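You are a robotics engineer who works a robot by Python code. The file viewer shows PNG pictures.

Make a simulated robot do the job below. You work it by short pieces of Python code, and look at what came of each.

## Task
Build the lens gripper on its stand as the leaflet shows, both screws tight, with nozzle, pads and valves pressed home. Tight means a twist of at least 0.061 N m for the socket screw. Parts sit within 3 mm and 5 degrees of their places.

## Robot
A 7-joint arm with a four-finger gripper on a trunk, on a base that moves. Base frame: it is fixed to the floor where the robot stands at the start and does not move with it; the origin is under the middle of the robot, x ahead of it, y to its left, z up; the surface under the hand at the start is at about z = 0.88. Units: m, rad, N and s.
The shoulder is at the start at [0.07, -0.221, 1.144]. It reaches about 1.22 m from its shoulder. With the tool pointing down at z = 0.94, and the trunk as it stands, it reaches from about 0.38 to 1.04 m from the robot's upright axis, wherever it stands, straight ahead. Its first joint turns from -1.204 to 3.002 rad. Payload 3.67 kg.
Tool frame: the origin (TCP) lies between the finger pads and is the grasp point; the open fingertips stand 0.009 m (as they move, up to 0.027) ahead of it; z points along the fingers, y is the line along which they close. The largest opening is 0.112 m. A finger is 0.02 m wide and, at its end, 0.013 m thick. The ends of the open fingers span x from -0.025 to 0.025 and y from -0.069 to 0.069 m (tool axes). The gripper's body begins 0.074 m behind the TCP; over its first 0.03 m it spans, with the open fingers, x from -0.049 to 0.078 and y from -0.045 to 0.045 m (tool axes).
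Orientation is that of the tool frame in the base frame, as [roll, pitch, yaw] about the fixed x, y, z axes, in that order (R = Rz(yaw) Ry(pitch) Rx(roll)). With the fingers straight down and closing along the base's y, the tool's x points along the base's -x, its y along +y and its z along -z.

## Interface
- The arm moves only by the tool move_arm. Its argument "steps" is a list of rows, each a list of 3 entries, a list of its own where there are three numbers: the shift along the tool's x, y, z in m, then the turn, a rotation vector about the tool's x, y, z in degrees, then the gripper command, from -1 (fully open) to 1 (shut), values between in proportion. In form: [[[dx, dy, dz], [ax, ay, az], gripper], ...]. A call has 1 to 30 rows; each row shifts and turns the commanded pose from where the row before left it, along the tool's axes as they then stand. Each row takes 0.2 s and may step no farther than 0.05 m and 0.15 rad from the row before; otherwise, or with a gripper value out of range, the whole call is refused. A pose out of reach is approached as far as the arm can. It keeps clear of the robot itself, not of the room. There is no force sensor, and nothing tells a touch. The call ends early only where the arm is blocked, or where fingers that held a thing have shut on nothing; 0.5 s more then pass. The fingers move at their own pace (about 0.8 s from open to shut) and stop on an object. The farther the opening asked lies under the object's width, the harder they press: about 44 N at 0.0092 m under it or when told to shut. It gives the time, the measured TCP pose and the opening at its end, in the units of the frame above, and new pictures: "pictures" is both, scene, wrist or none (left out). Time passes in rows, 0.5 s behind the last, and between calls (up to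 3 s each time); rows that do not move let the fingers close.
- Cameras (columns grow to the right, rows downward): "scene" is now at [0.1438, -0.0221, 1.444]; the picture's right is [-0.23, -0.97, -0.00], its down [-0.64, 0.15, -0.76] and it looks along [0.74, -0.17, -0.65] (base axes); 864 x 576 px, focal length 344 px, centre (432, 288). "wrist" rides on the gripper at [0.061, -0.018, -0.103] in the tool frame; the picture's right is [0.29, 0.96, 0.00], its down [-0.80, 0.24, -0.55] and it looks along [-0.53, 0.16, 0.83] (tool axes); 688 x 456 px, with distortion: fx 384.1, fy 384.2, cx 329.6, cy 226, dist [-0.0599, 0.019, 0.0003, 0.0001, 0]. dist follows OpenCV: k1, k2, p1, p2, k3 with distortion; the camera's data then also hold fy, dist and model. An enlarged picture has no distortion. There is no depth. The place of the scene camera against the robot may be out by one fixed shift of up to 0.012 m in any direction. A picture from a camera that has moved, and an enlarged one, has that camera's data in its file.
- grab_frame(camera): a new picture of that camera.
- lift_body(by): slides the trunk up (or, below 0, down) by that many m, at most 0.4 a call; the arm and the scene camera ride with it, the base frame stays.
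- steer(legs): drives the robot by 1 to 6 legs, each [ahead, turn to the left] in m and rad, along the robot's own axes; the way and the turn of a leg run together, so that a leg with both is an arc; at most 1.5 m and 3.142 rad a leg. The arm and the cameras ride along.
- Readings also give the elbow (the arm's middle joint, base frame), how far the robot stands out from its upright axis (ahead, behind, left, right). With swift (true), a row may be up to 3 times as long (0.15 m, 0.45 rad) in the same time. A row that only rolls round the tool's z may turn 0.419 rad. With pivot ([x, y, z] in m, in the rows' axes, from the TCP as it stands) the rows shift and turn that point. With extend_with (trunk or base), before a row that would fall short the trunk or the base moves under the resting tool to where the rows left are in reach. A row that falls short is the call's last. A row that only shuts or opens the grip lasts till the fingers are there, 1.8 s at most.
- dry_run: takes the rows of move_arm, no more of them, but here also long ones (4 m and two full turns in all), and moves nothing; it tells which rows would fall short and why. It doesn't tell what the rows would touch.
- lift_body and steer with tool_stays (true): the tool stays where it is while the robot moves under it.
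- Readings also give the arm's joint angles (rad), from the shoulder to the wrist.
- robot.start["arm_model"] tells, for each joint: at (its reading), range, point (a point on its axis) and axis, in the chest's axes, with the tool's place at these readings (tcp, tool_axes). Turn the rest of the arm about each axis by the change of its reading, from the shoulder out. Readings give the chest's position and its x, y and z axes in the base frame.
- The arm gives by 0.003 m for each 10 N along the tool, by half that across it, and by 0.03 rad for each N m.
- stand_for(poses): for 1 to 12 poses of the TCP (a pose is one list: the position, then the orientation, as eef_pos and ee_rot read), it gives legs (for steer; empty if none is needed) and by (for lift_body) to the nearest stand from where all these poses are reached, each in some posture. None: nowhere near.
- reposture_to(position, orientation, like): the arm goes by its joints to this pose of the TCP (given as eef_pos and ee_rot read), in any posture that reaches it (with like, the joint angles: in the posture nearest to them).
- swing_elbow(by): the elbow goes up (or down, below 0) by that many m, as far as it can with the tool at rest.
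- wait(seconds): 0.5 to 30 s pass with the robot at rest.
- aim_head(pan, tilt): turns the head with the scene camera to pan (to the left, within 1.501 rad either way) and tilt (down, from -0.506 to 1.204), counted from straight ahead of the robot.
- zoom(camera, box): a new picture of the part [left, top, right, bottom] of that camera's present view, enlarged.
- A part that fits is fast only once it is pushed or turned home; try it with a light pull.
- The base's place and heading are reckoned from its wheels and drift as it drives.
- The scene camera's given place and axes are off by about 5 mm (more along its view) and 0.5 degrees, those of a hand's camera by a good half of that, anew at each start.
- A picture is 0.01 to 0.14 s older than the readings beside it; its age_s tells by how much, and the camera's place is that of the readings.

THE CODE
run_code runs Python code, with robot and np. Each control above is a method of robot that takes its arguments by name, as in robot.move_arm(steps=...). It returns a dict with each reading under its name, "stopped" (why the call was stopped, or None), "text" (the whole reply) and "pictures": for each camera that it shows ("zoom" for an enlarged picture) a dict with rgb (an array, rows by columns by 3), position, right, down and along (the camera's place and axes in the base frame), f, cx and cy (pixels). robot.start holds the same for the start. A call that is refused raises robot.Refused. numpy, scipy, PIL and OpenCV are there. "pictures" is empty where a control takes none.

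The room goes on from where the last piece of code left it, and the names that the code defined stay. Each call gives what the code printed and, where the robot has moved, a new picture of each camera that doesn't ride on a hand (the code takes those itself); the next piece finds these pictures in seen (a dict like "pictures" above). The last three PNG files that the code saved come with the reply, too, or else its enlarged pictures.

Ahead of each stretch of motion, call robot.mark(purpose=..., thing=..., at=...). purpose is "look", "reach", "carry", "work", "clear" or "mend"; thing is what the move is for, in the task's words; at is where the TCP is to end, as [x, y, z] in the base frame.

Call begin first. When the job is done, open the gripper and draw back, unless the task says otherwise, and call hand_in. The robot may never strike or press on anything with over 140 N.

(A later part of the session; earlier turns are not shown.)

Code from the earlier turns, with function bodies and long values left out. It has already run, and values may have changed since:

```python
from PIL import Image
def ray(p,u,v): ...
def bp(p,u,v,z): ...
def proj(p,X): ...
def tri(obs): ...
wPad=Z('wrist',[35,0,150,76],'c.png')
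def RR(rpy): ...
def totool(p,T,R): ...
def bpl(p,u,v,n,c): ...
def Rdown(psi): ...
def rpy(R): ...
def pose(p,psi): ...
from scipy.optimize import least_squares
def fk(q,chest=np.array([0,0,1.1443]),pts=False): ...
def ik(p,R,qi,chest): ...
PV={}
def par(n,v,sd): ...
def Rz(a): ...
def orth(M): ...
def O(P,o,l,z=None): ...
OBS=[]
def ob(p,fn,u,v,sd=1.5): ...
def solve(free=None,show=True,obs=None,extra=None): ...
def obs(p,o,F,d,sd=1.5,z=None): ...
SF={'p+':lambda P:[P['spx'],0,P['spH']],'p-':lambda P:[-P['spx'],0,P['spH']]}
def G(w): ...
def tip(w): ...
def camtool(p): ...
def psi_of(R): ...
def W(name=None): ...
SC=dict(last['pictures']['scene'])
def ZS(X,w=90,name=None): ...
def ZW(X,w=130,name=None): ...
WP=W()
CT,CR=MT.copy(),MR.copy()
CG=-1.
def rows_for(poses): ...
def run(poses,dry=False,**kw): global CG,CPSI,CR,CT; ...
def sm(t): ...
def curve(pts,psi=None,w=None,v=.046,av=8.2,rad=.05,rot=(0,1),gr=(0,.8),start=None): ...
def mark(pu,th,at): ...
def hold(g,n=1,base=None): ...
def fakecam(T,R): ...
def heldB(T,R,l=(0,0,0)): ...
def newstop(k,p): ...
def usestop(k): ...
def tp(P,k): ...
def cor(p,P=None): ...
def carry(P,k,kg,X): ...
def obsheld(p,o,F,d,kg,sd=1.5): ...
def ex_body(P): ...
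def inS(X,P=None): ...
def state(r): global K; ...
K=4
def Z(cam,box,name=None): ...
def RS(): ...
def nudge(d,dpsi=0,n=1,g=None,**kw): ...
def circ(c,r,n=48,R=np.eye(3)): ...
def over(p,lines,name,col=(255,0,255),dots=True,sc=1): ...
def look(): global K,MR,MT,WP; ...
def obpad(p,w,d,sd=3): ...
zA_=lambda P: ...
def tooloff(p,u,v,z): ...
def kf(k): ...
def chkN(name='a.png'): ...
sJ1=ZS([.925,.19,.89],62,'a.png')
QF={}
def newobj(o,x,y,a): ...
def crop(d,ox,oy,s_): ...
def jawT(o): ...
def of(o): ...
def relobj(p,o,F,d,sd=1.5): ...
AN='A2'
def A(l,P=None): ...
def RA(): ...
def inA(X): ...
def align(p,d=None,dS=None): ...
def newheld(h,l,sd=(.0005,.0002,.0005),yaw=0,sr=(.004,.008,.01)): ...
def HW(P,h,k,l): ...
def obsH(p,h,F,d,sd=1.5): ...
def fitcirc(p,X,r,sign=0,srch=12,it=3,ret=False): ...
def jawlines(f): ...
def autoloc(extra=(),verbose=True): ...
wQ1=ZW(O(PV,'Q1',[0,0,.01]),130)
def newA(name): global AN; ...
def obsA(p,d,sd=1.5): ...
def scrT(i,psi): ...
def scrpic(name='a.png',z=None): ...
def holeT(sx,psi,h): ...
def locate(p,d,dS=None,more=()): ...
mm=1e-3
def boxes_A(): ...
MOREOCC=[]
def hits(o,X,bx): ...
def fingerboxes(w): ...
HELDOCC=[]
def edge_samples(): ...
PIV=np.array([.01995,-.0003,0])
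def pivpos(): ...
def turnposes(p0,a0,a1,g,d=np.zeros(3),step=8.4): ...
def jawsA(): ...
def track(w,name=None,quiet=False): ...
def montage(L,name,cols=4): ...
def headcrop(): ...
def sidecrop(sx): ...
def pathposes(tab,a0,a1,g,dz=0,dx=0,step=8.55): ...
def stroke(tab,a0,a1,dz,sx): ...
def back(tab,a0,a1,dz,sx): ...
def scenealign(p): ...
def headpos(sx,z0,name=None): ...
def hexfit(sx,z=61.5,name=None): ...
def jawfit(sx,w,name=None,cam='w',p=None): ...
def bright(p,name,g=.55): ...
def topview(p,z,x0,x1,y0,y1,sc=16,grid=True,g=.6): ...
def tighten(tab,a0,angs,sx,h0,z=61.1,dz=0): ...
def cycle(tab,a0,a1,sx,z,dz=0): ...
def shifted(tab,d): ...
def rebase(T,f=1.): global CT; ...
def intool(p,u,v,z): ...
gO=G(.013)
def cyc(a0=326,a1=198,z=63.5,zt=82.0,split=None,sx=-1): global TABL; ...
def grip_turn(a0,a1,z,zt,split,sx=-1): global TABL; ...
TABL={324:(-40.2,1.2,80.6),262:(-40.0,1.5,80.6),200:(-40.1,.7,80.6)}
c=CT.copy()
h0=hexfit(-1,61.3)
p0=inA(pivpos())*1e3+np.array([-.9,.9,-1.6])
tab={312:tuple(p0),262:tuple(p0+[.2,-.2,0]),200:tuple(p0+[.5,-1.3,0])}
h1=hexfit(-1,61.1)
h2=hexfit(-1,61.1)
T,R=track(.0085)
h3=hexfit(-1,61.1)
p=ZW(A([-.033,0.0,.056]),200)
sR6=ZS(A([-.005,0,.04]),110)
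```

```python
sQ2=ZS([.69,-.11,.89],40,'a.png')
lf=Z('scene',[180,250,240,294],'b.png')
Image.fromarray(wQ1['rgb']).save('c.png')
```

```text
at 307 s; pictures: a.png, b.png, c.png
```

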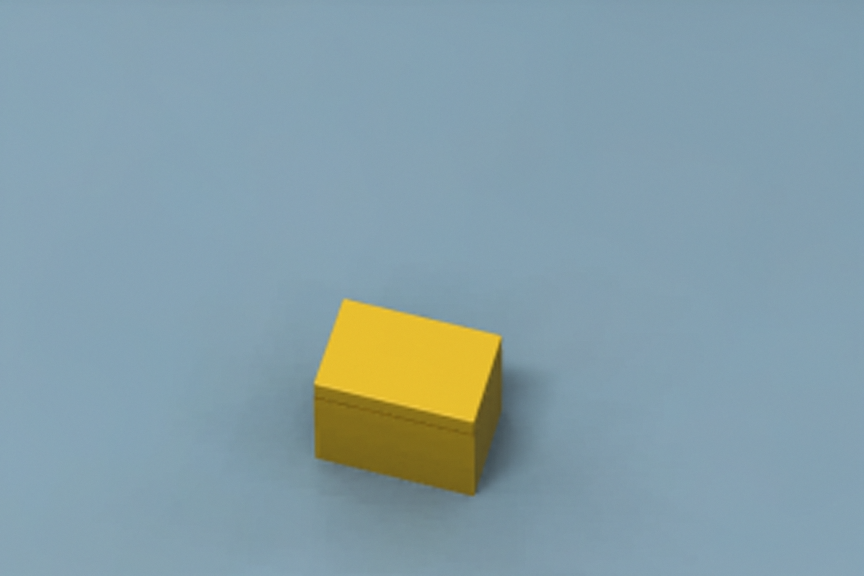

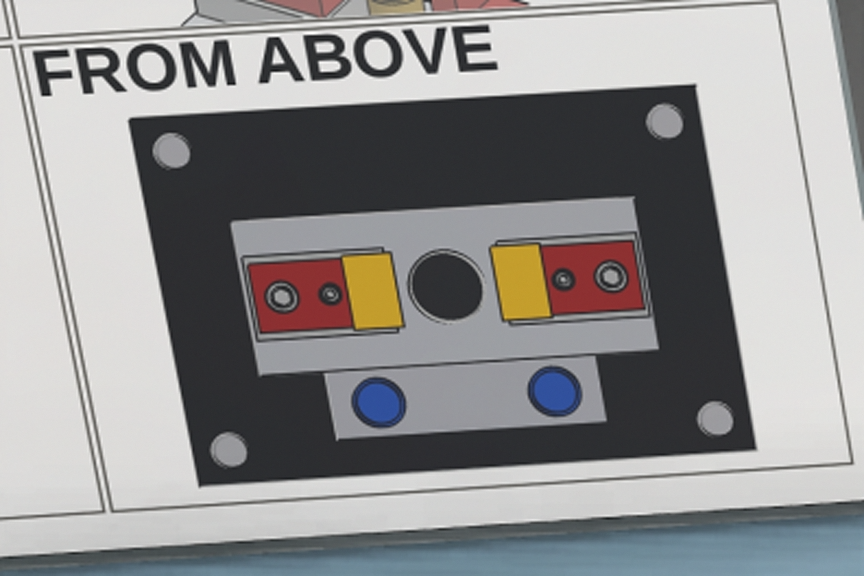

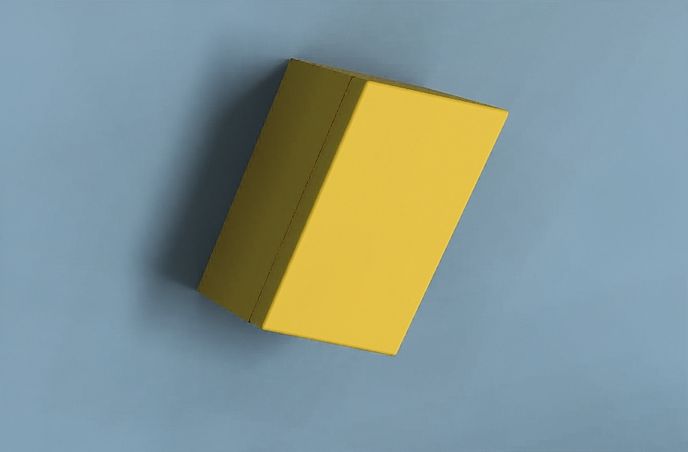

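```python
newobj('Q2',.685,-.11,-30);n=len(OBS)
obs(sQ2,'Q2',QF,{'t-+':(314,383),'t++':(344,298),'t+-':(502,336),'t--':(474,423),'b-+':(315,458),'b--':(476,496)},2.5)
obs(wPad,'Q2',QF,{'t--':(288,118),'t-+':(392,207),'t++':(360,262),'t+-':(254,174),'b--':(333,110),'b-+':(434,198)},3)
obs(wQ1,'Q1',QF,{'t+-':(367,80),'t--':(509,111),'t-+':(397,356),'t++':(262,329),'b+-':(291,58),'b++':(195,291)},1.5)
solve(free=of('Q1')+of('Q2')+['qx','qy','qH'],obs=OBS[n:],extra=[])
c=CT.copy()
mark('clear','second screw',c+[0,0,.04])
run([(c+RA()@[-.0005,0,.001],CR,gO),(c+RA()@[-.001,0,.004],CR,gO),(c+RA()@[-.002,0,.012],CR,gO)])
T,R=track(.013);hexfit(-1,61.1);rebase(T)
QX=.0145
def padT(o): return O(PV,o,[0,QX,.0305]),(np.degrees(PV[o+'a'])-90)%360
TQ,pq=padT('Q2');print(TQ,pq);mark('reach','first pad',TQ)
ps=curve([CT+RA()@[-.03,-.005,.012],TQ+[0,0,.085],TQ+[0,0,.022]],pq,w=.026,rot=(0.15,.9),gr=(.2,.7),rad=.03)
run(ps+hold(G(.026),2,ps))
X=O(PV,'Q2',[0,0,.01]);wQ2=ZW(X,150,'b.png');sA5=ZS(A([0,0,.05]),80,'a.png')
```

```text
rms 0.5713312790877969 bad []
Q1x=0.9599(0.1)  Q1y=0.1984(0.1)  Q1a=-0.5831(4.8)  Q2x=0.6760(0.1)  Q2y=-0.1044(0.1)  Q2a=-0.5083(10.1)  qx=0.0062(0.1)  qy=0.0097(0.0)  qH=0.0151(0.2)
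t 308.1 stop None | T [ 0.7914 -0.2358  1.0055] psi 192.99 | err mm [-0.06  3.76  2.42] mrad [-0.6  4.1 -0.2] | open 0.0129 | q [2.677, 0.295, 0.171, 2.084, -0.543, -0.702, 0.23] chest z 1.144
  track n 243 of 283 rms 0.43 tool in A [-51.75  17.73  94.01] tilt [ 3.3 -5.5] psi 193.72 true-cmd(A) [-2.95  0.13  2.48]
  hex angle 36.0 (mod 60) af 4.02 score 47.7 [ 0.5 -2. ]
[ 0.6831 -0.0917  0.912 ] 240.87398407234815
t 310.6 stop None | T [ 0.6808 -0.0925  0.9325] psi 240.96 | err mm [-2.23 -0.82 -1.57] mrad [-1.1  4.9  1.5] | open 0.0261 | q [2.587, 0.162, 0.417, 2.314, -0.798, -0.497, -0.044] chest z 1.1435
at 311 s; pictures: scene, b.png, a.png
```

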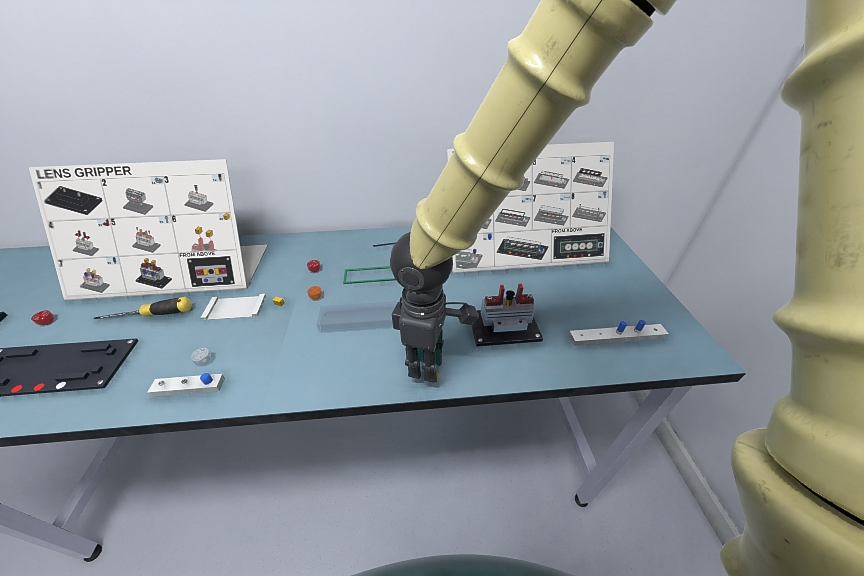

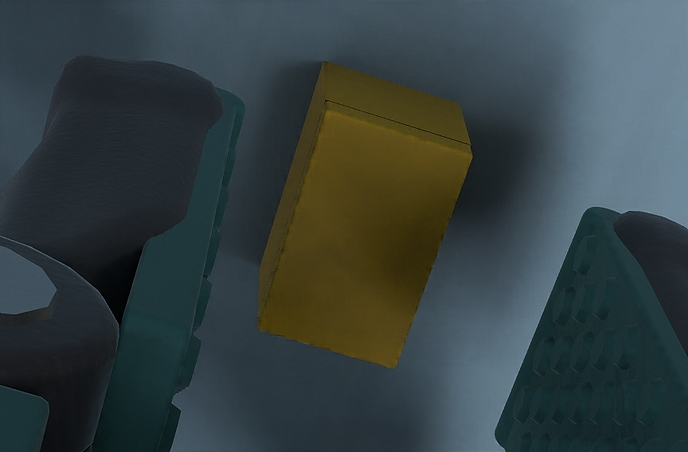

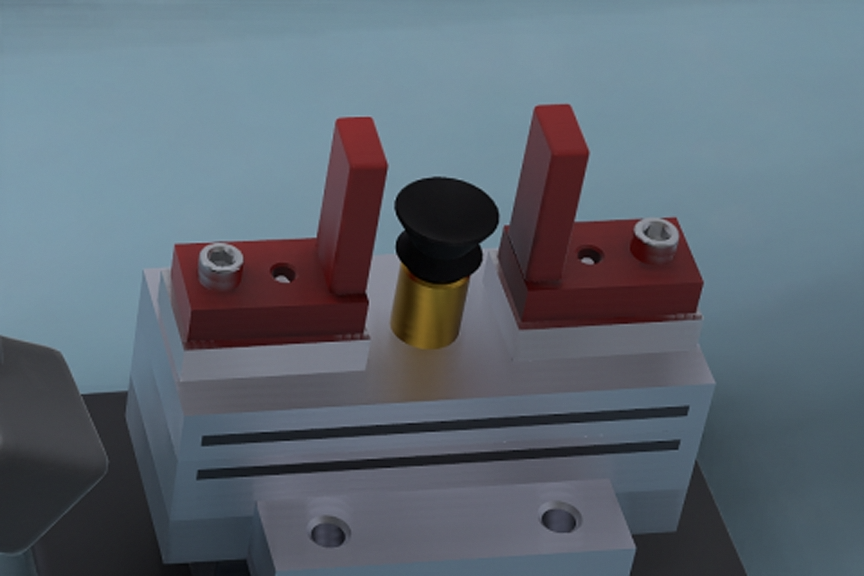

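```python
def relobj(p,o,F,d,sd=1.5):
    k=p['k'];usestop(k);n=len(OBS);obs(p,o,F,d,sd)
    for a,s_ in zip('xya',(.0005,.0005,.015)): par(o+a,PV[o+a],s_)
    solve(free=kf(k)+of(o),obs=OBS[n:],extra=[],show=False)
    T,R=tp(PV,k);print(o,'in tool mm',R.T@(O(PV,o,[0,0,0])-T)*1e3,'yaw',np.degrees(PV[o+'a'])%360,'psi',psi_of(R),'true-cmd',(T-CT)*1e3);return T,R
T,R=relobj(wQ2,'Q2',QF,{'t+-':(326,109),'t--':(473,154),'t-+':(396,369),'t++':(258,330),'b+-':(323,60),'b--':(461,103)})
TQ,pq=padT('Q2');TQ=TQ-(T-CT)*.7;Rq=Rdown(pq)
run([(TQ+[0,0,h],Rq,G(w)) for h,w in((.01,.026),(.003,.022),(0,.022),(0,.022),(0,0))])
wQ3=Z('wrist',[280,85,430,205]);bright(wQ3,'a.png',.7);ZS(O(PV,'Q2',[0,0,.02]),55,'b.png');
```

```text
rms 0.7793999230852311 bad []
Q2 in tool mm [13.3204 -0.5936 50.6339] yaw 331.1233477015913 psi 240.9553302997492 true-cmd [-1.2713 -0.727  -1.8939]
t 312.2 stop None | T [ 0.6834 -0.0919  0.9131] psi 241.04 | err mm [-0.19 -0.67 -0.27] mrad [-0.9  4.2 -1.5] | open 0.0123 | q [2.552, 0.141, 0.405, 2.311, -0.831, -0.459, -0.012] chest z 1.1442
at 312 s; pictures: scene, a.png, b.png
```

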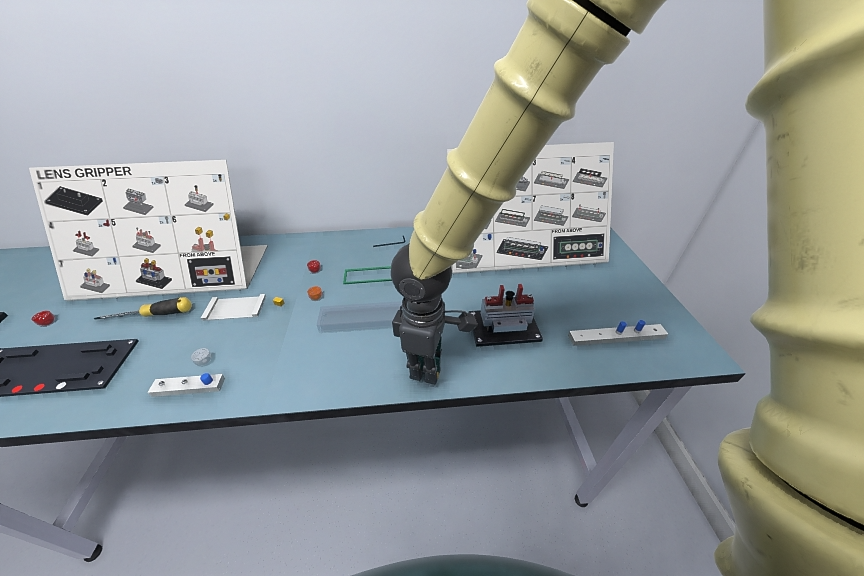

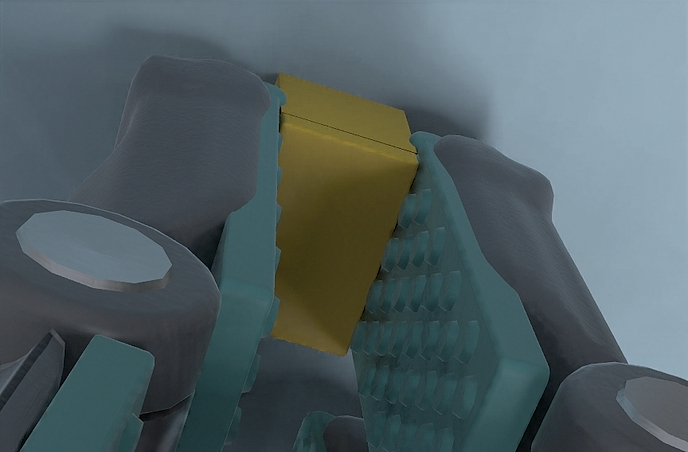

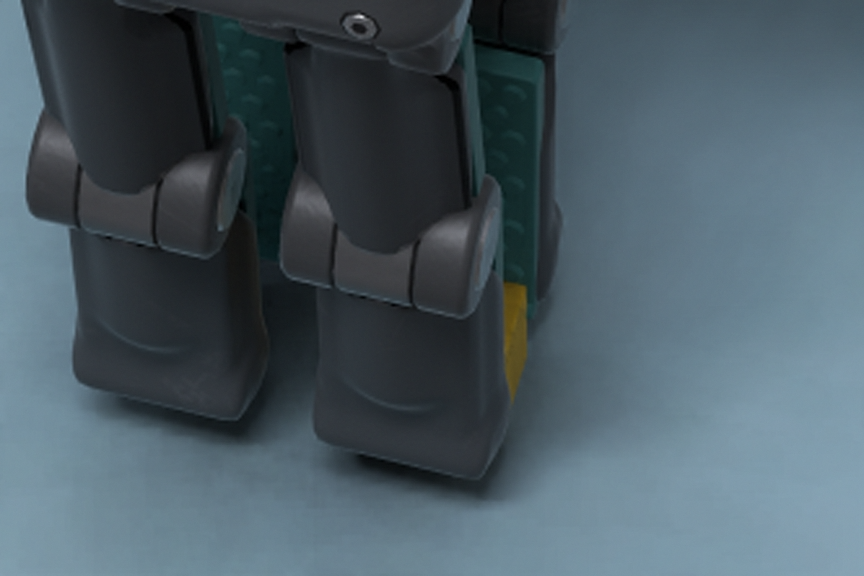

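```python
lq=np.array([.0145,0,.0314]);PSA=np.degrees(PV[AN+'a'])%360
TP=A([.0186,0,.076])-Rdown(PSA-91)@lq;mark('carry','first pad',TP)
ps=curve([[CT[0],CT[1],1.02],TP+[0,0,.052],TP+[0,0,.018]],PSA-91,rot=(.1,.85),rad=.02,v=.04)
run(ps+hold(1,2,ps))
HELDOCC[:]=[((.004,-.007,.015),(.026,.007,.033))]
T,R=track(.0123,'c.png')
wQ3=Z('wrist',[280,85,430,205]);bright(wQ3,'a.png',.8);sQ3=ZS(A([.012,0,.075]),62,'b.png')
```

```text
t 315.5 stop None | T [ 0.7804 -0.3071  1.0378] psi 171.29 | err mm [ 1.27 -0.97  0.91] mrad [-2.3  4.4  3.1] | open 0.0123 | q [2.775, 0.302, 0.019, 2.084, -0.443, -0.737, 0.398] chest z 1.1437
  track n 589 of 681 rms 0.45 tool in A [ 20.18  17.1  126.02] tilt [ 1.7 -5.7] psi 172.15 true-cmd(A) [1.32 2.61 0.62]
at 316 s; pictures: scene, c.png, a.png, b.png
```

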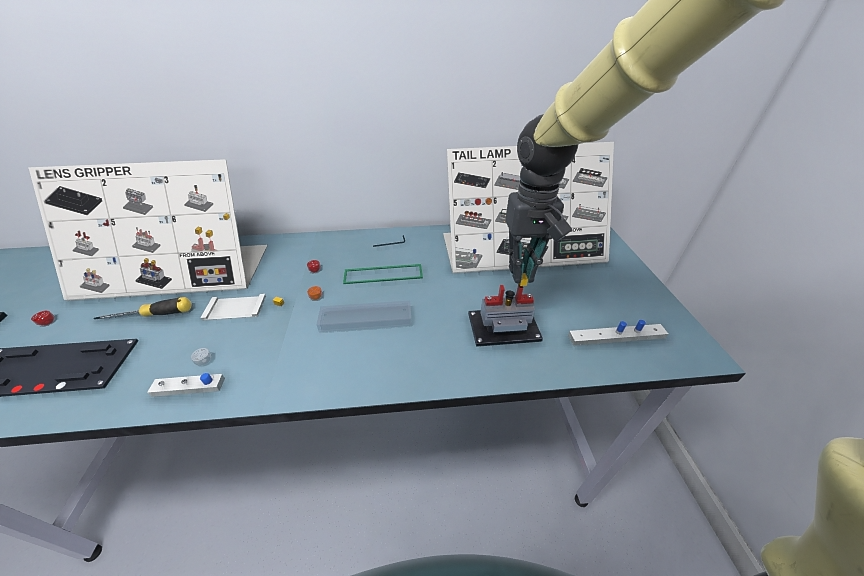

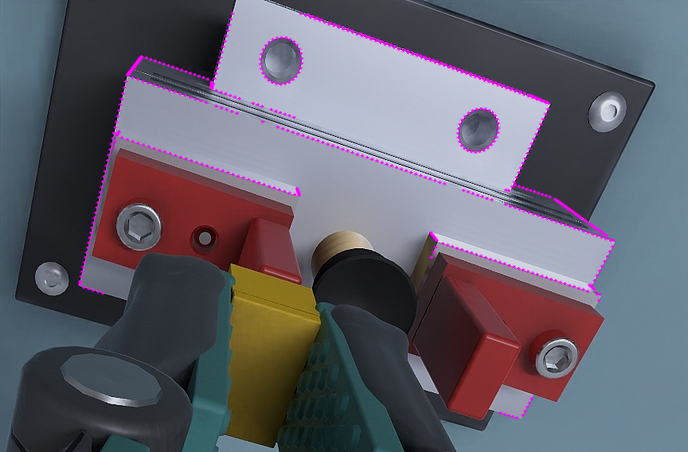

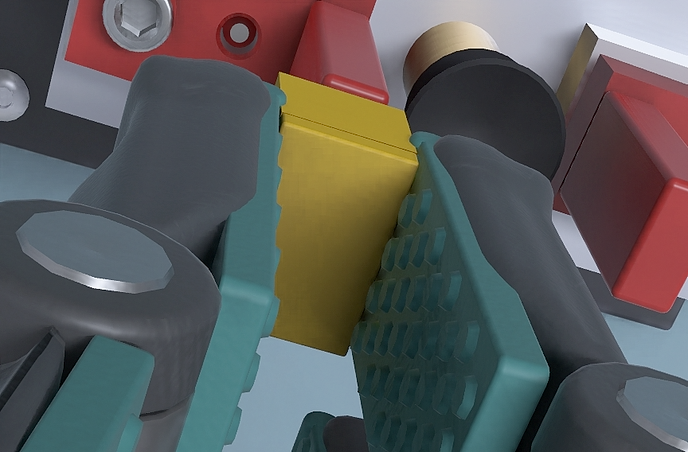

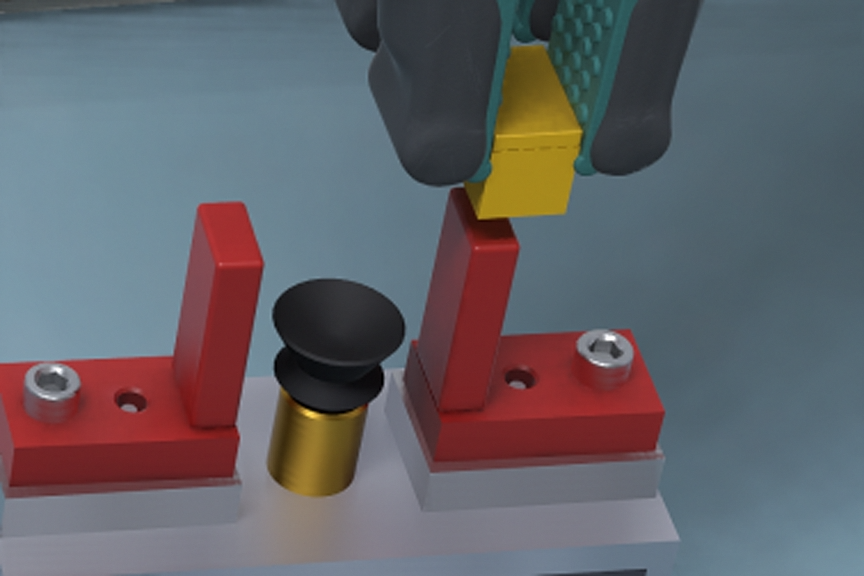

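```python
def updateA(w):
    P=[];Q=[]
    for k in('s++','s+-','s-+','s--'):
        X=O(PV,'S',SF[k](PV));u,v=proj(cor(WP),X)[0]
        if not(12<u<676 and 8<v<300): continue
        p=ZW(X,170);c,kk,inl=fitcirc(p,X,.0045,-1,srch=24)
        if inl>.7 and abs(kk-1)<.04: P.append(inA(bp(cor(p),*c,X[2]))[:2]);Q.append(X[:2])
    if len(P)<2: print('too few');return
    P,Q=np.array(P),np.array(Q)
    f=least_squares(lambda x:(P@Rz(x[2])[:2,:2].T+x[:2]-Q).ravel()*1e3,[PV[AN+a] for a in 'xya'])
    for a,v in zip('xya',f.x): PV[AN+a]=v
    print('body in stand frame',np.round(inS(A([0,0,0]))*1e3,2),'yaw %.2f'%np.degrees(PV[AN+'a']-PV['Sa']),'res',np.round(f.fun,2))
    for n in kf(K): PV[n]=0.
    return track(w)
T,R=updateA(.0123)
print(scenealign(sQ3))
def heldfit(h,l,yaw,F,views,sd=(.0007,.0002,.0007),sr=(.004,.01,.008)):
    hf=newheld(h,l,sd=sd,yaw=yaw,sr=sr);n=len(OBS)
    for p,d in views: obsH(p,h,F,d)
    solve(free=hf,obs=OBS[n:],extra=[],show=[h])
heldfit('H3',lq,np.pi/2,QF,[(wQ3,{'b+-':(279,71),'b--':(404,111),'t--':(419,162),'t-+':(346,357)}),(sQ3,{'b--':(478,220),'b+-':(566,213),'t+-':(583,129)}|{})][:1]+[(sQ3,{'b--':(478,220),'b+-':(566,213),'t+-':(583,129)})])
for l in([0,0,0],[0,.0097,0],[0,0,.015]): print(inA(HW(PV,'H3',K,l))*1e3)
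for a,b in(((390,97),(473,248)),((321,75),(520,245))): X,e=tri([(cor(wQ3),*a),(cor(sQ3),*b)]);print('upright near corner',inA(X)*1e3,e[0]*1e3)
```

```text
body in stand frame [ 0.    0.06 29.96] yaw -0.77 res [-0.05  0.11  0.05 -0.11]
  track n 591 of 679 rms 0.45 tool in A [ 20.18  17.11 126.02] tilt [ 1.7 -5.8] psi 171.33 true-cmd(A) [1.42 2.18 0.62]
[-0.75 -0.25]
rms 0.91012502014501 bad []
H3x=0.0145(0.1)  H3y=-0.0003(0.1)  H3z=0.0320(0.2)  H3u=0.0000(3.7)  H3v=-0.0022(7.3)  H3a=1.5752(5.6)
[20.562   2.3938 94.0998]
[20.513  12.0936 94.0654]
[ 20.5366   2.4469 109.0997]
upright near corner [14.9937 -6.4631 87.7369] 0.03152913278213936
upright near corner [22.0153 -6.3278 87.5316] 0.14740436412569805
at 316 s; pictures: 776_zoom.png, 777_zoom.png, 778_zoom.png
```

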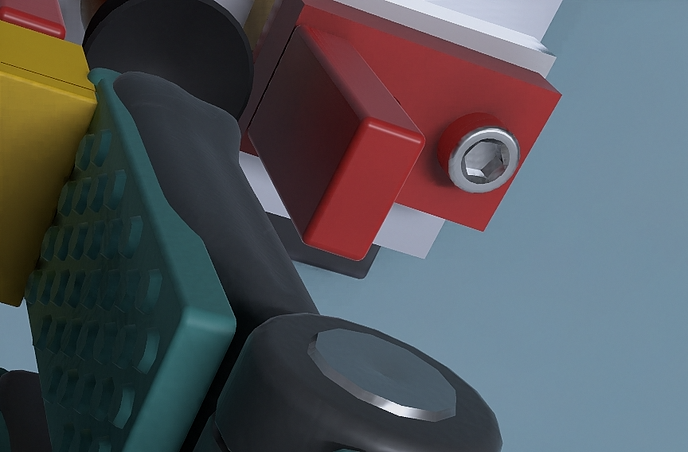

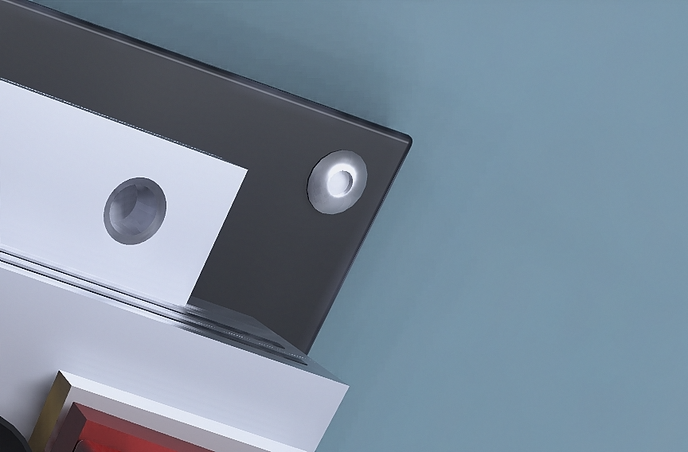

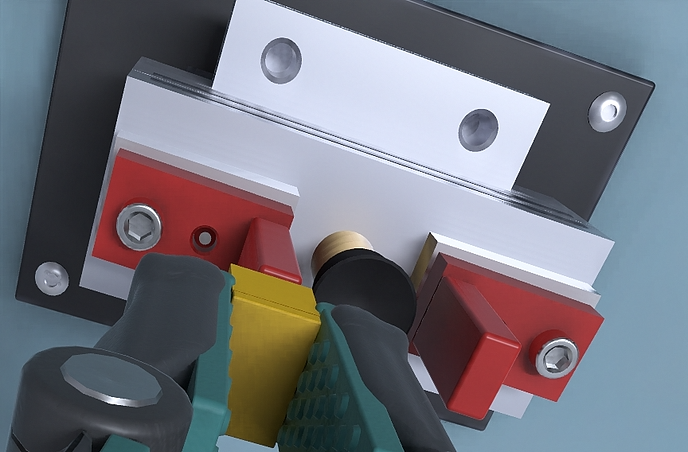

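```python
def servo(h,tgt,w,dyaw=0,l=(0,0,0),n=2,gain=1.):
    X=HW(PV,h,K,l);d=(A(np.array(tgt)*mm)-X)*gain;D=Rz(np.radians(dyaw));T,R=tp(PV,K)
    c=CT+d+(X-T)-D@(X-T)
    run([(c,D@CR,CG)]*n);track(w);e=inA(HW(PV,h,K,l))*1e3;print('  held at',e);return e
e=servo('H3',[18.5,.15,90.5],.0123,-.85)
if np.hypot(e[0]-18.5,e[1]-.15)>.35: e=servo('H3',[18.5,.15,max(89.2,e[2]-1.5)],.0123,gain=.9)
wQ3=Z('wrist',[280,85,430,205]);bright(wQ3,'a.png',.8);sQ3=ZS(A([.012,0,.075]),62,'b.png')
```

```text
t 316.1 stop None | T [ 0.7785 -0.3038  1.0347] psi 170.42 | err mm [1.23 0.12 1.38] mrad [-2.1  6.4  2.6] | open 0.0123 | q [2.77, 0.293, 0.019, 2.093, -0.436, -0.723, 0.415] chest z 1.1437
  track n 590 of 684 rms 0.24 tool in A [ 16.69  14.07 121.79] tilt [ 2.6 -4.5] psi 170.29 true-cmd(A) [-0.23  1.38 -0.01]
  held at [16.8347 -0.6076 89.8467]
t 316.5 stop None | T [ 0.7794 -0.3061  1.033 ] psi 170.35 | err mm [ 1.75 -0.57  0.27] mrad [-1.1  4.9  1.4] | open 0.0123 | q [2.77, 0.297, 0.017, 2.089, -0.436, -0.724, 0.412] chest z 1.1437
  track n 547 of 682 rms 0.47 tool in A [ 18.71  15.2  121.49] tilt [ 1.9 -4.7] psi 170.35 true-cmd(A) [0.3  1.82 0.27]
  held at [18.857   0.5116 89.5451]
at 317 s; pictures: scene, a.png, b.png
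```

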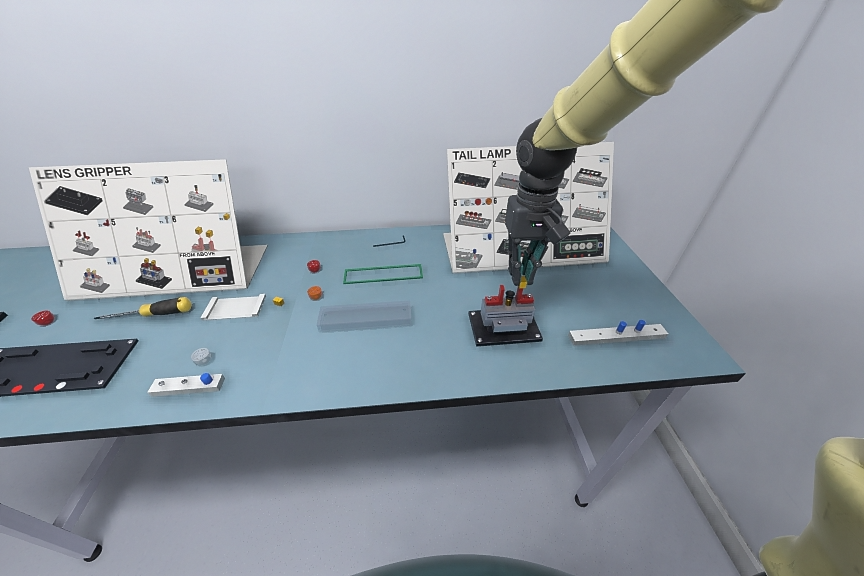

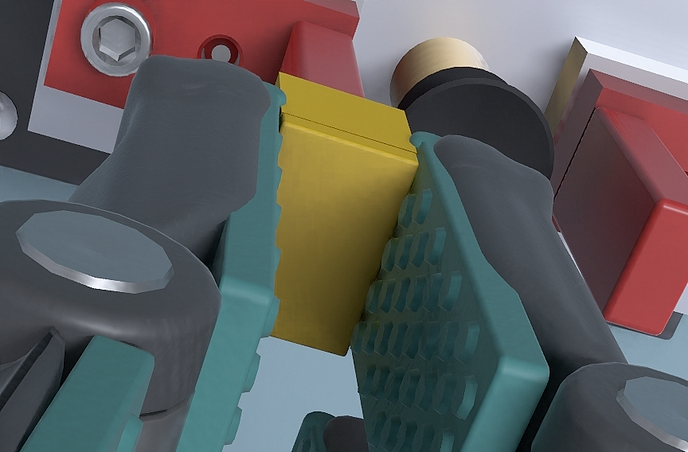

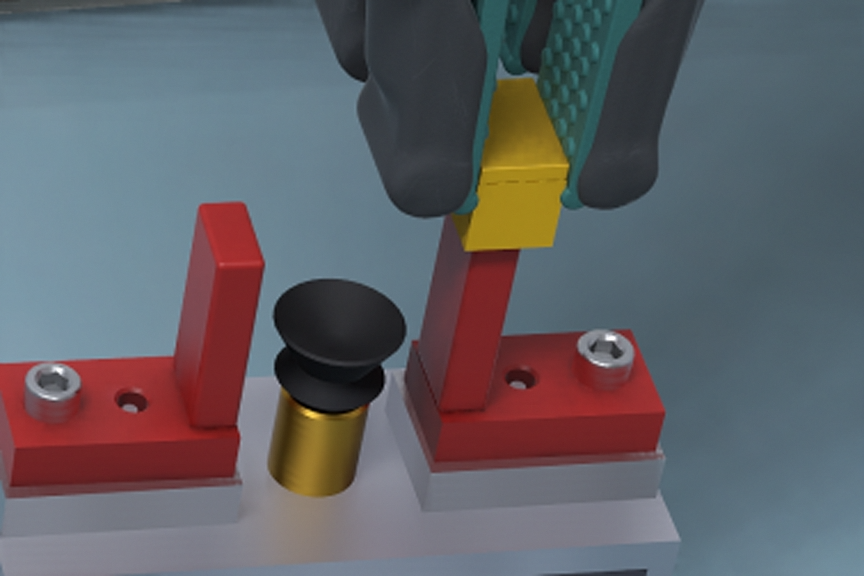

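```python
c=CT+RA()@[-.0002,-.0003,0]
run([(c+[0,0,-d],CR,CG) for d in(.001,.003,.005,.007)])
track(.0123);print(inA(HW(PV,'H3',K,[0,0,0]))*1e3)
wQ3=Z('wrist',[280,85,430,205]);bright(wQ3,'a.png',.8);sQ3=ZS(A([.012,0,.075]),62,'b.png')
```

```text
t 317.7 stop None | T [ 0.7779 -0.306   1.0245] psi 170.37 | err mm [ 0.52 -0.69 -1.19] mrad [0.7 2.9 1.8] | open 0.0123 | q [2.761, 0.295, 0.014, 2.096, -0.44, -0.703, 0.414] chest z 1.1436
  track n 595 of 684 rms 0.31 tool in A [ 18.67  14.24 113.72] tilt [ 0.1 -3.6] psi 170.32 true-cmd(A) [ 0.46  1.16 -0.5 ]
[18.7508 -0.4159 81.7653]
at 318 s; pictures: scene, a.png, b.png
```

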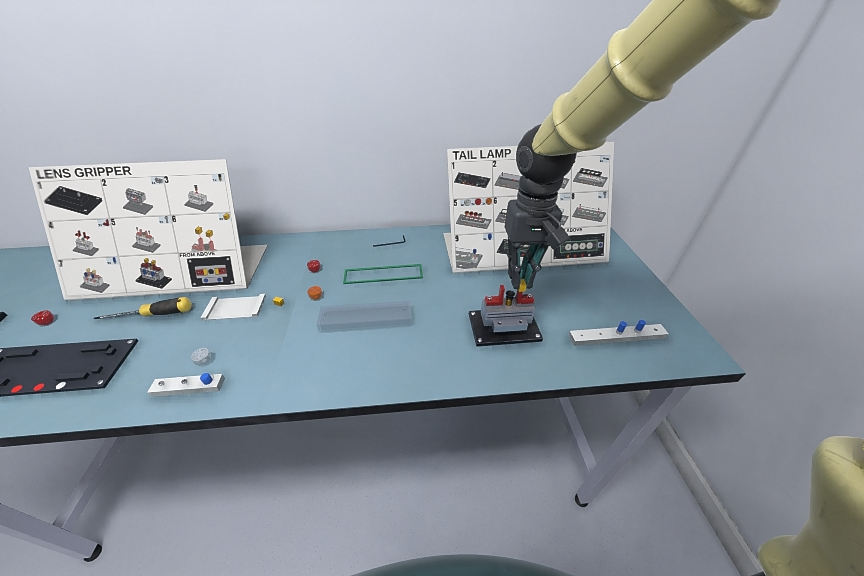

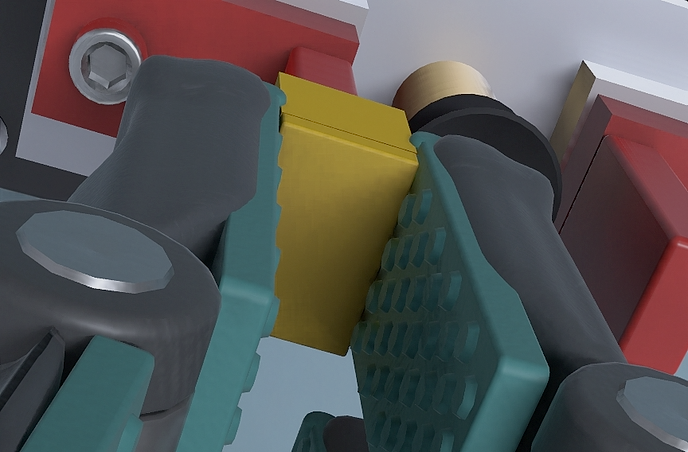

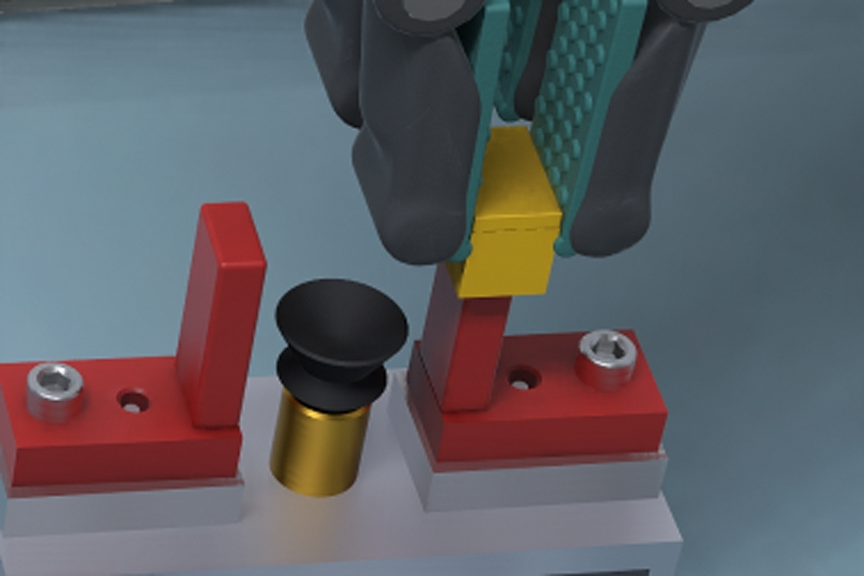

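```python
mark('work','first pad',TP)
c=CT+RA()@[-.0001,.0004,0]
run([(c+[0,0,-d],CR,CG) for d in(.003,.006,.009,.012,.012)])
track(.0123);print(inA(HW(PV,'H3',K,[0,0,0]))*1e3)
wQ3=Z('wrist',[280,85,430,205]);bright(wQ3,'a.png',.8);sQ3=ZS(A([.012,0,.075]),62,'b.png')
```

```text
t 318.8 stop None | T [ 0.7789 -0.3054  1.0204] psi 170.40 | err mm [ 1.05 -0.14  6.67] mrad [2.2 5.4 2.4] | open 0.0123 | q [2.747, 0.304, 0.019, 2.094, -0.454, -0.7, 0.426] chest z 1.1447
  track n 606 of 675 rms 0.32 tool in A [ 18.38  14.62 108.03] tilt [-0.4 -4.7] psi 170.29 true-cmd(A) [0.26 1.15 5.81]
[18.43   -0.0658 76.0877]
at 319 s; pictures: scene, a.png, b.png
```

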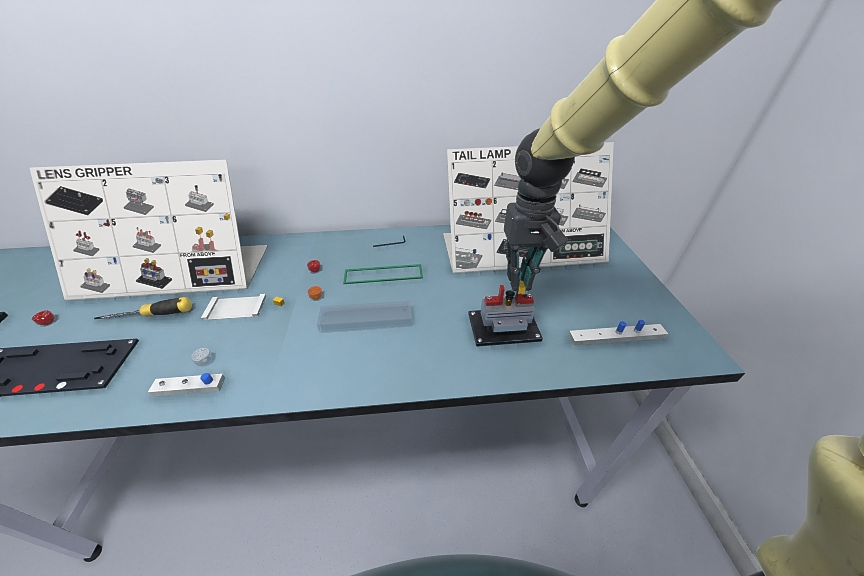

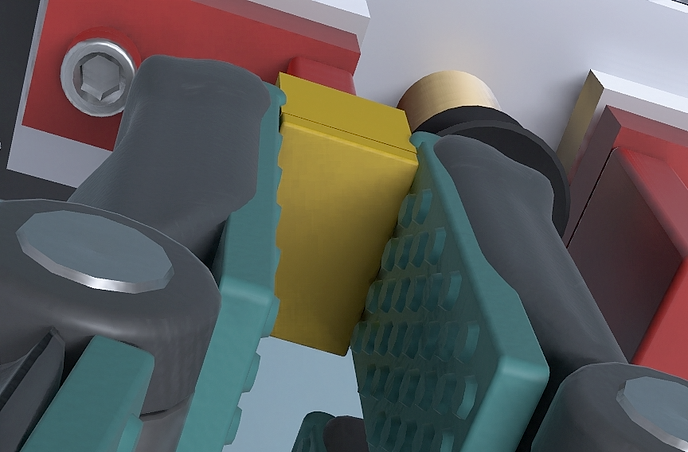

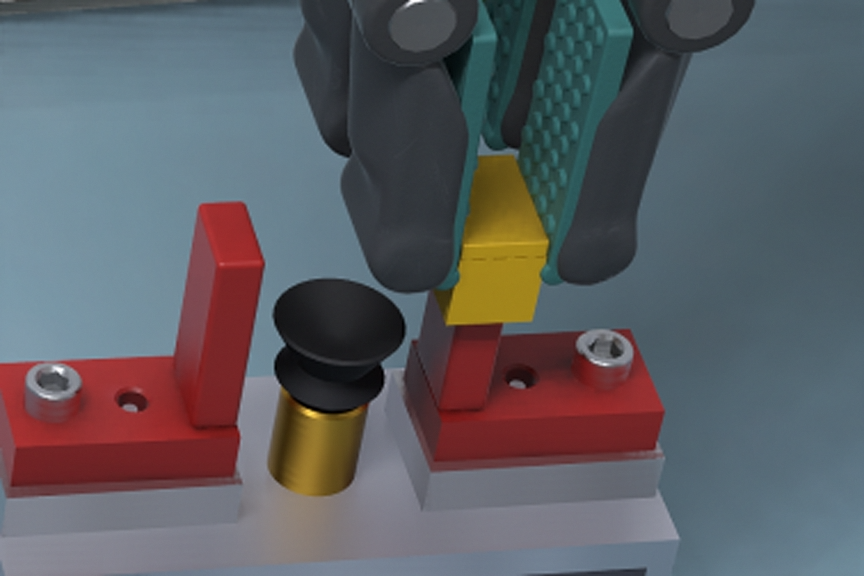

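```python
c=CT.copy()
run([(c+[0,0,d],CR,CG) for d in(.005,.009,.009)])
track(.0123);print(inA(HW(PV,'H3',K,[0,0,0]))*1e3)
wQ3=Z('wrist',[280,85,430,205]);bright(wQ3,'a.png',.8);sQ3=ZS(A([.012,0,.075]),62,'b.png')
```

```text
t 319.5 stop None | T [ 0.7793 -0.3048  1.0201] psi 170.34 | err mm [ 1.46  0.48 -2.6 ] mrad [-3.6  2.5  1.2] | open 0.0123 | q [2.752, 0.298, 0.019, 2.1, -0.454, -0.696, 0.428] chest z 1.1442
  track n 579 of 670 rms 0.31 tool in A [ 18.3   14.61 108.13] tilt [ 0.1 -4.7] psi 170.25 true-cmd(A) [ 0.18  1.13 -3.09]
[18.3584 -0.0778 76.1915]
at 320 s; pictures: scene, a.png, b.png
```

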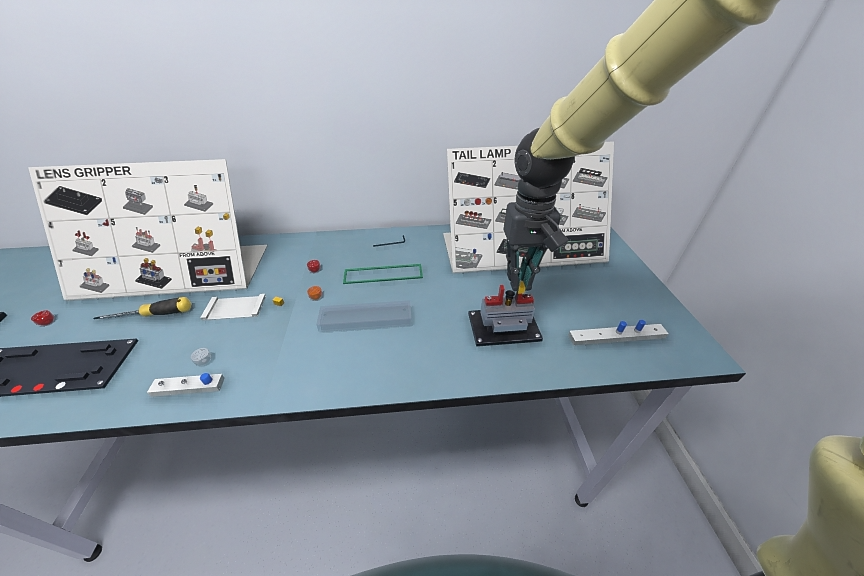

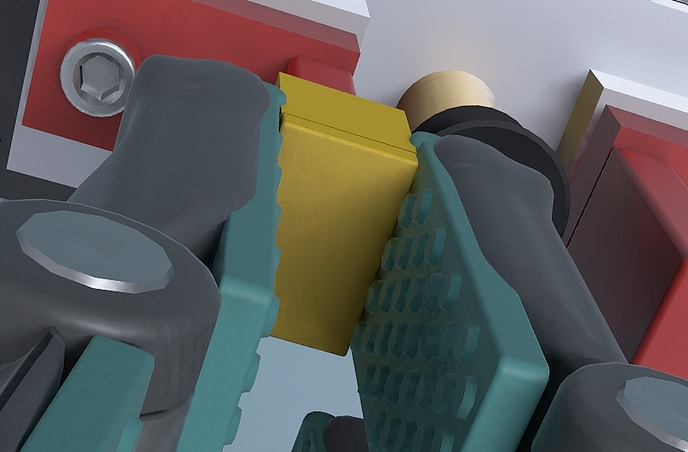

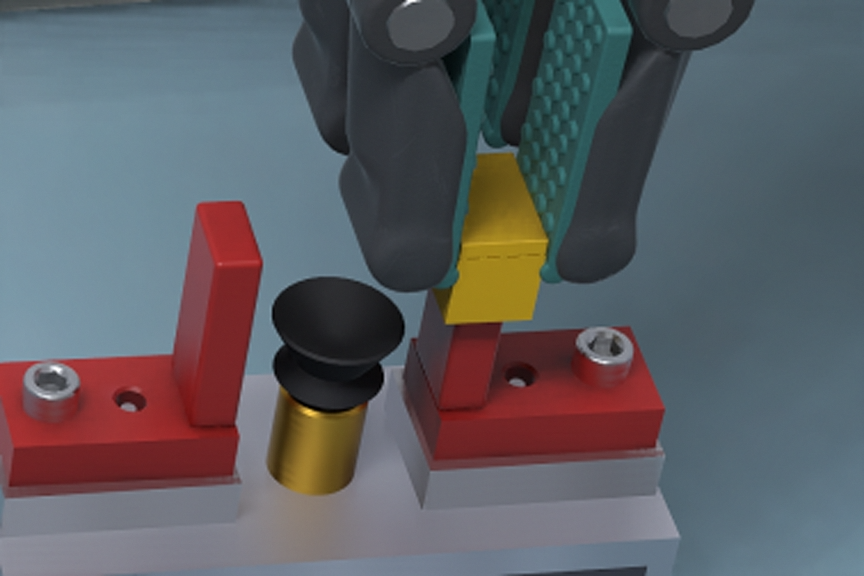

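```python
for uv,z in(((99,359),0),((212,72),0),((81,323),.008),((194,42),.008)):
    X=bp(cor(sJ1),*uv,PV['tz']+z);print(X,Rz(PV['Q1a']).T@(X-O(PV,'Q1',[0,0,0]))*1e3)
X=bp(cor(SC),315,296,PV['tz']);print('orange',Rz(PV['Q1a']).T@(X-O(PV,'Q1',[0,0,0]))*1e3)
```

```text
[0.9282 0.2421 0.8815] [-50.523  19.046   0.   ]
[0.9971 0.2328 0.8815] [12.0603 49.1785  0.    ]
[0.9286 0.2424 0.8895] [-50.3334  19.4549   8.    ]
[0.996  0.2332 0.8895] [10.9968 48.9131  8.    ]
orange [ 51.9704 -61.6683   0.    ]
at 320 s; pictures: none, as the robot has not moved
```

```python
HELDOCC[:]=[];MOREOCC[:]=[((11.8,-10.3,75.5),(25.2,10.3,91.6))]
c=CT+[0,0,-.003];g=G(.024)
mark('clear','first pad',c+[0,0,.03])
TQ=O(PV,'Q1',[0,-QX,.0305]);pq=(np.degrees(PV['Q1a'])+90)%360
run([(c,CR,1.),(c,CR,g),(c+[0,0,.01],CR,g),(c+[0,0,.025],CR,g)])
sA6=ZS(A([0,0,.06]),80,'a.png')
mark('reach','second pad',TQ)
ps=curve([CT+[.01,.03,.008],TQ+[0,0,.1],TQ+[0,0,.023]],pq,w=.026,rot=(0.08,.85),gr=(.2,.7),rad=.04)
d=robot.dry_run(steps=rows_for(ps));print(d['text'])
```

```text
t 320.9 stop None | T [ 0.7791 -0.3056  1.0431] psi 170.48 | err mm [ 1.3  -0.37 -1.57] mrad [-1.8 -0.9  3.7] | open 0.0237 | q [2.786, 0.3, 0.023, 2.087, -0.442, -0.74, 0.417] chest z 1.1445
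every row is in reach
at 321 s; pictures: scene, a.png
```

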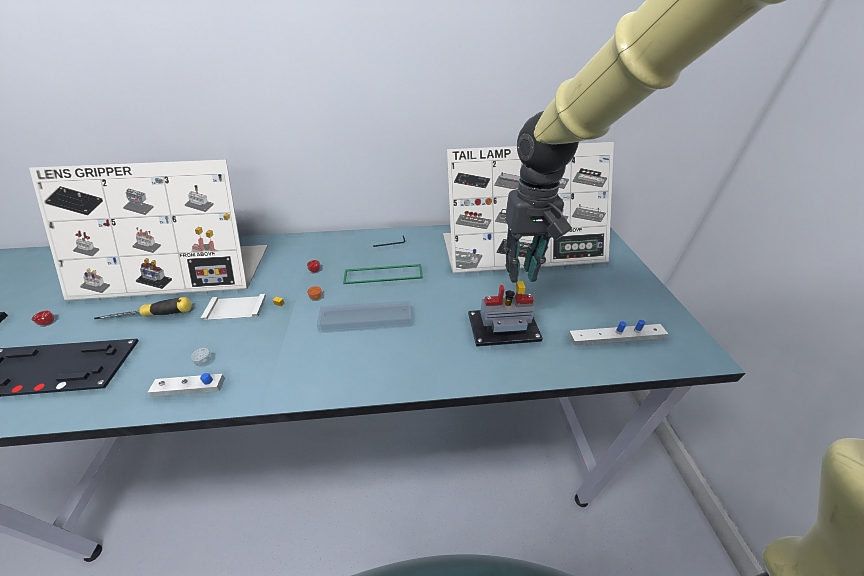

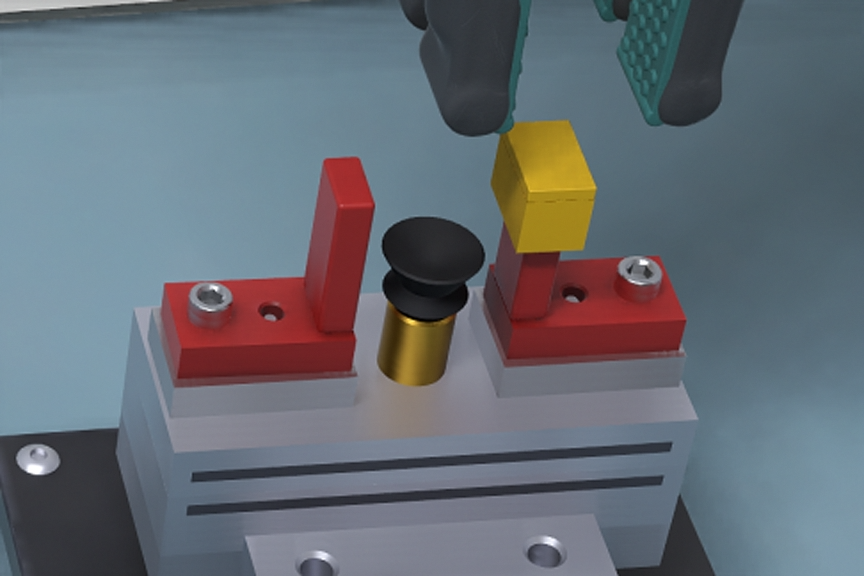

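```python
run(ps+hold(G(.026),2,ps))
X=O(PV,'Q1',[0,0,.01]);wQ2=ZW(X,150);bright(wQ2,'b.png',.8);W('a.png');
```

```text
t 325.2 stop None | T [0.9536 0.1851 0.9332] psi 56.70 | err mm [ 1.69 -1.2  -1.79] mrad [-0.7  0.2  1.9] | open 0.0266 | q [2.248, -0.3, 0.463, 1.344, -0.234, -0.895, 2.817] chest z 1.1443
at 325 s; pictures: scene, b.png, a.png
```

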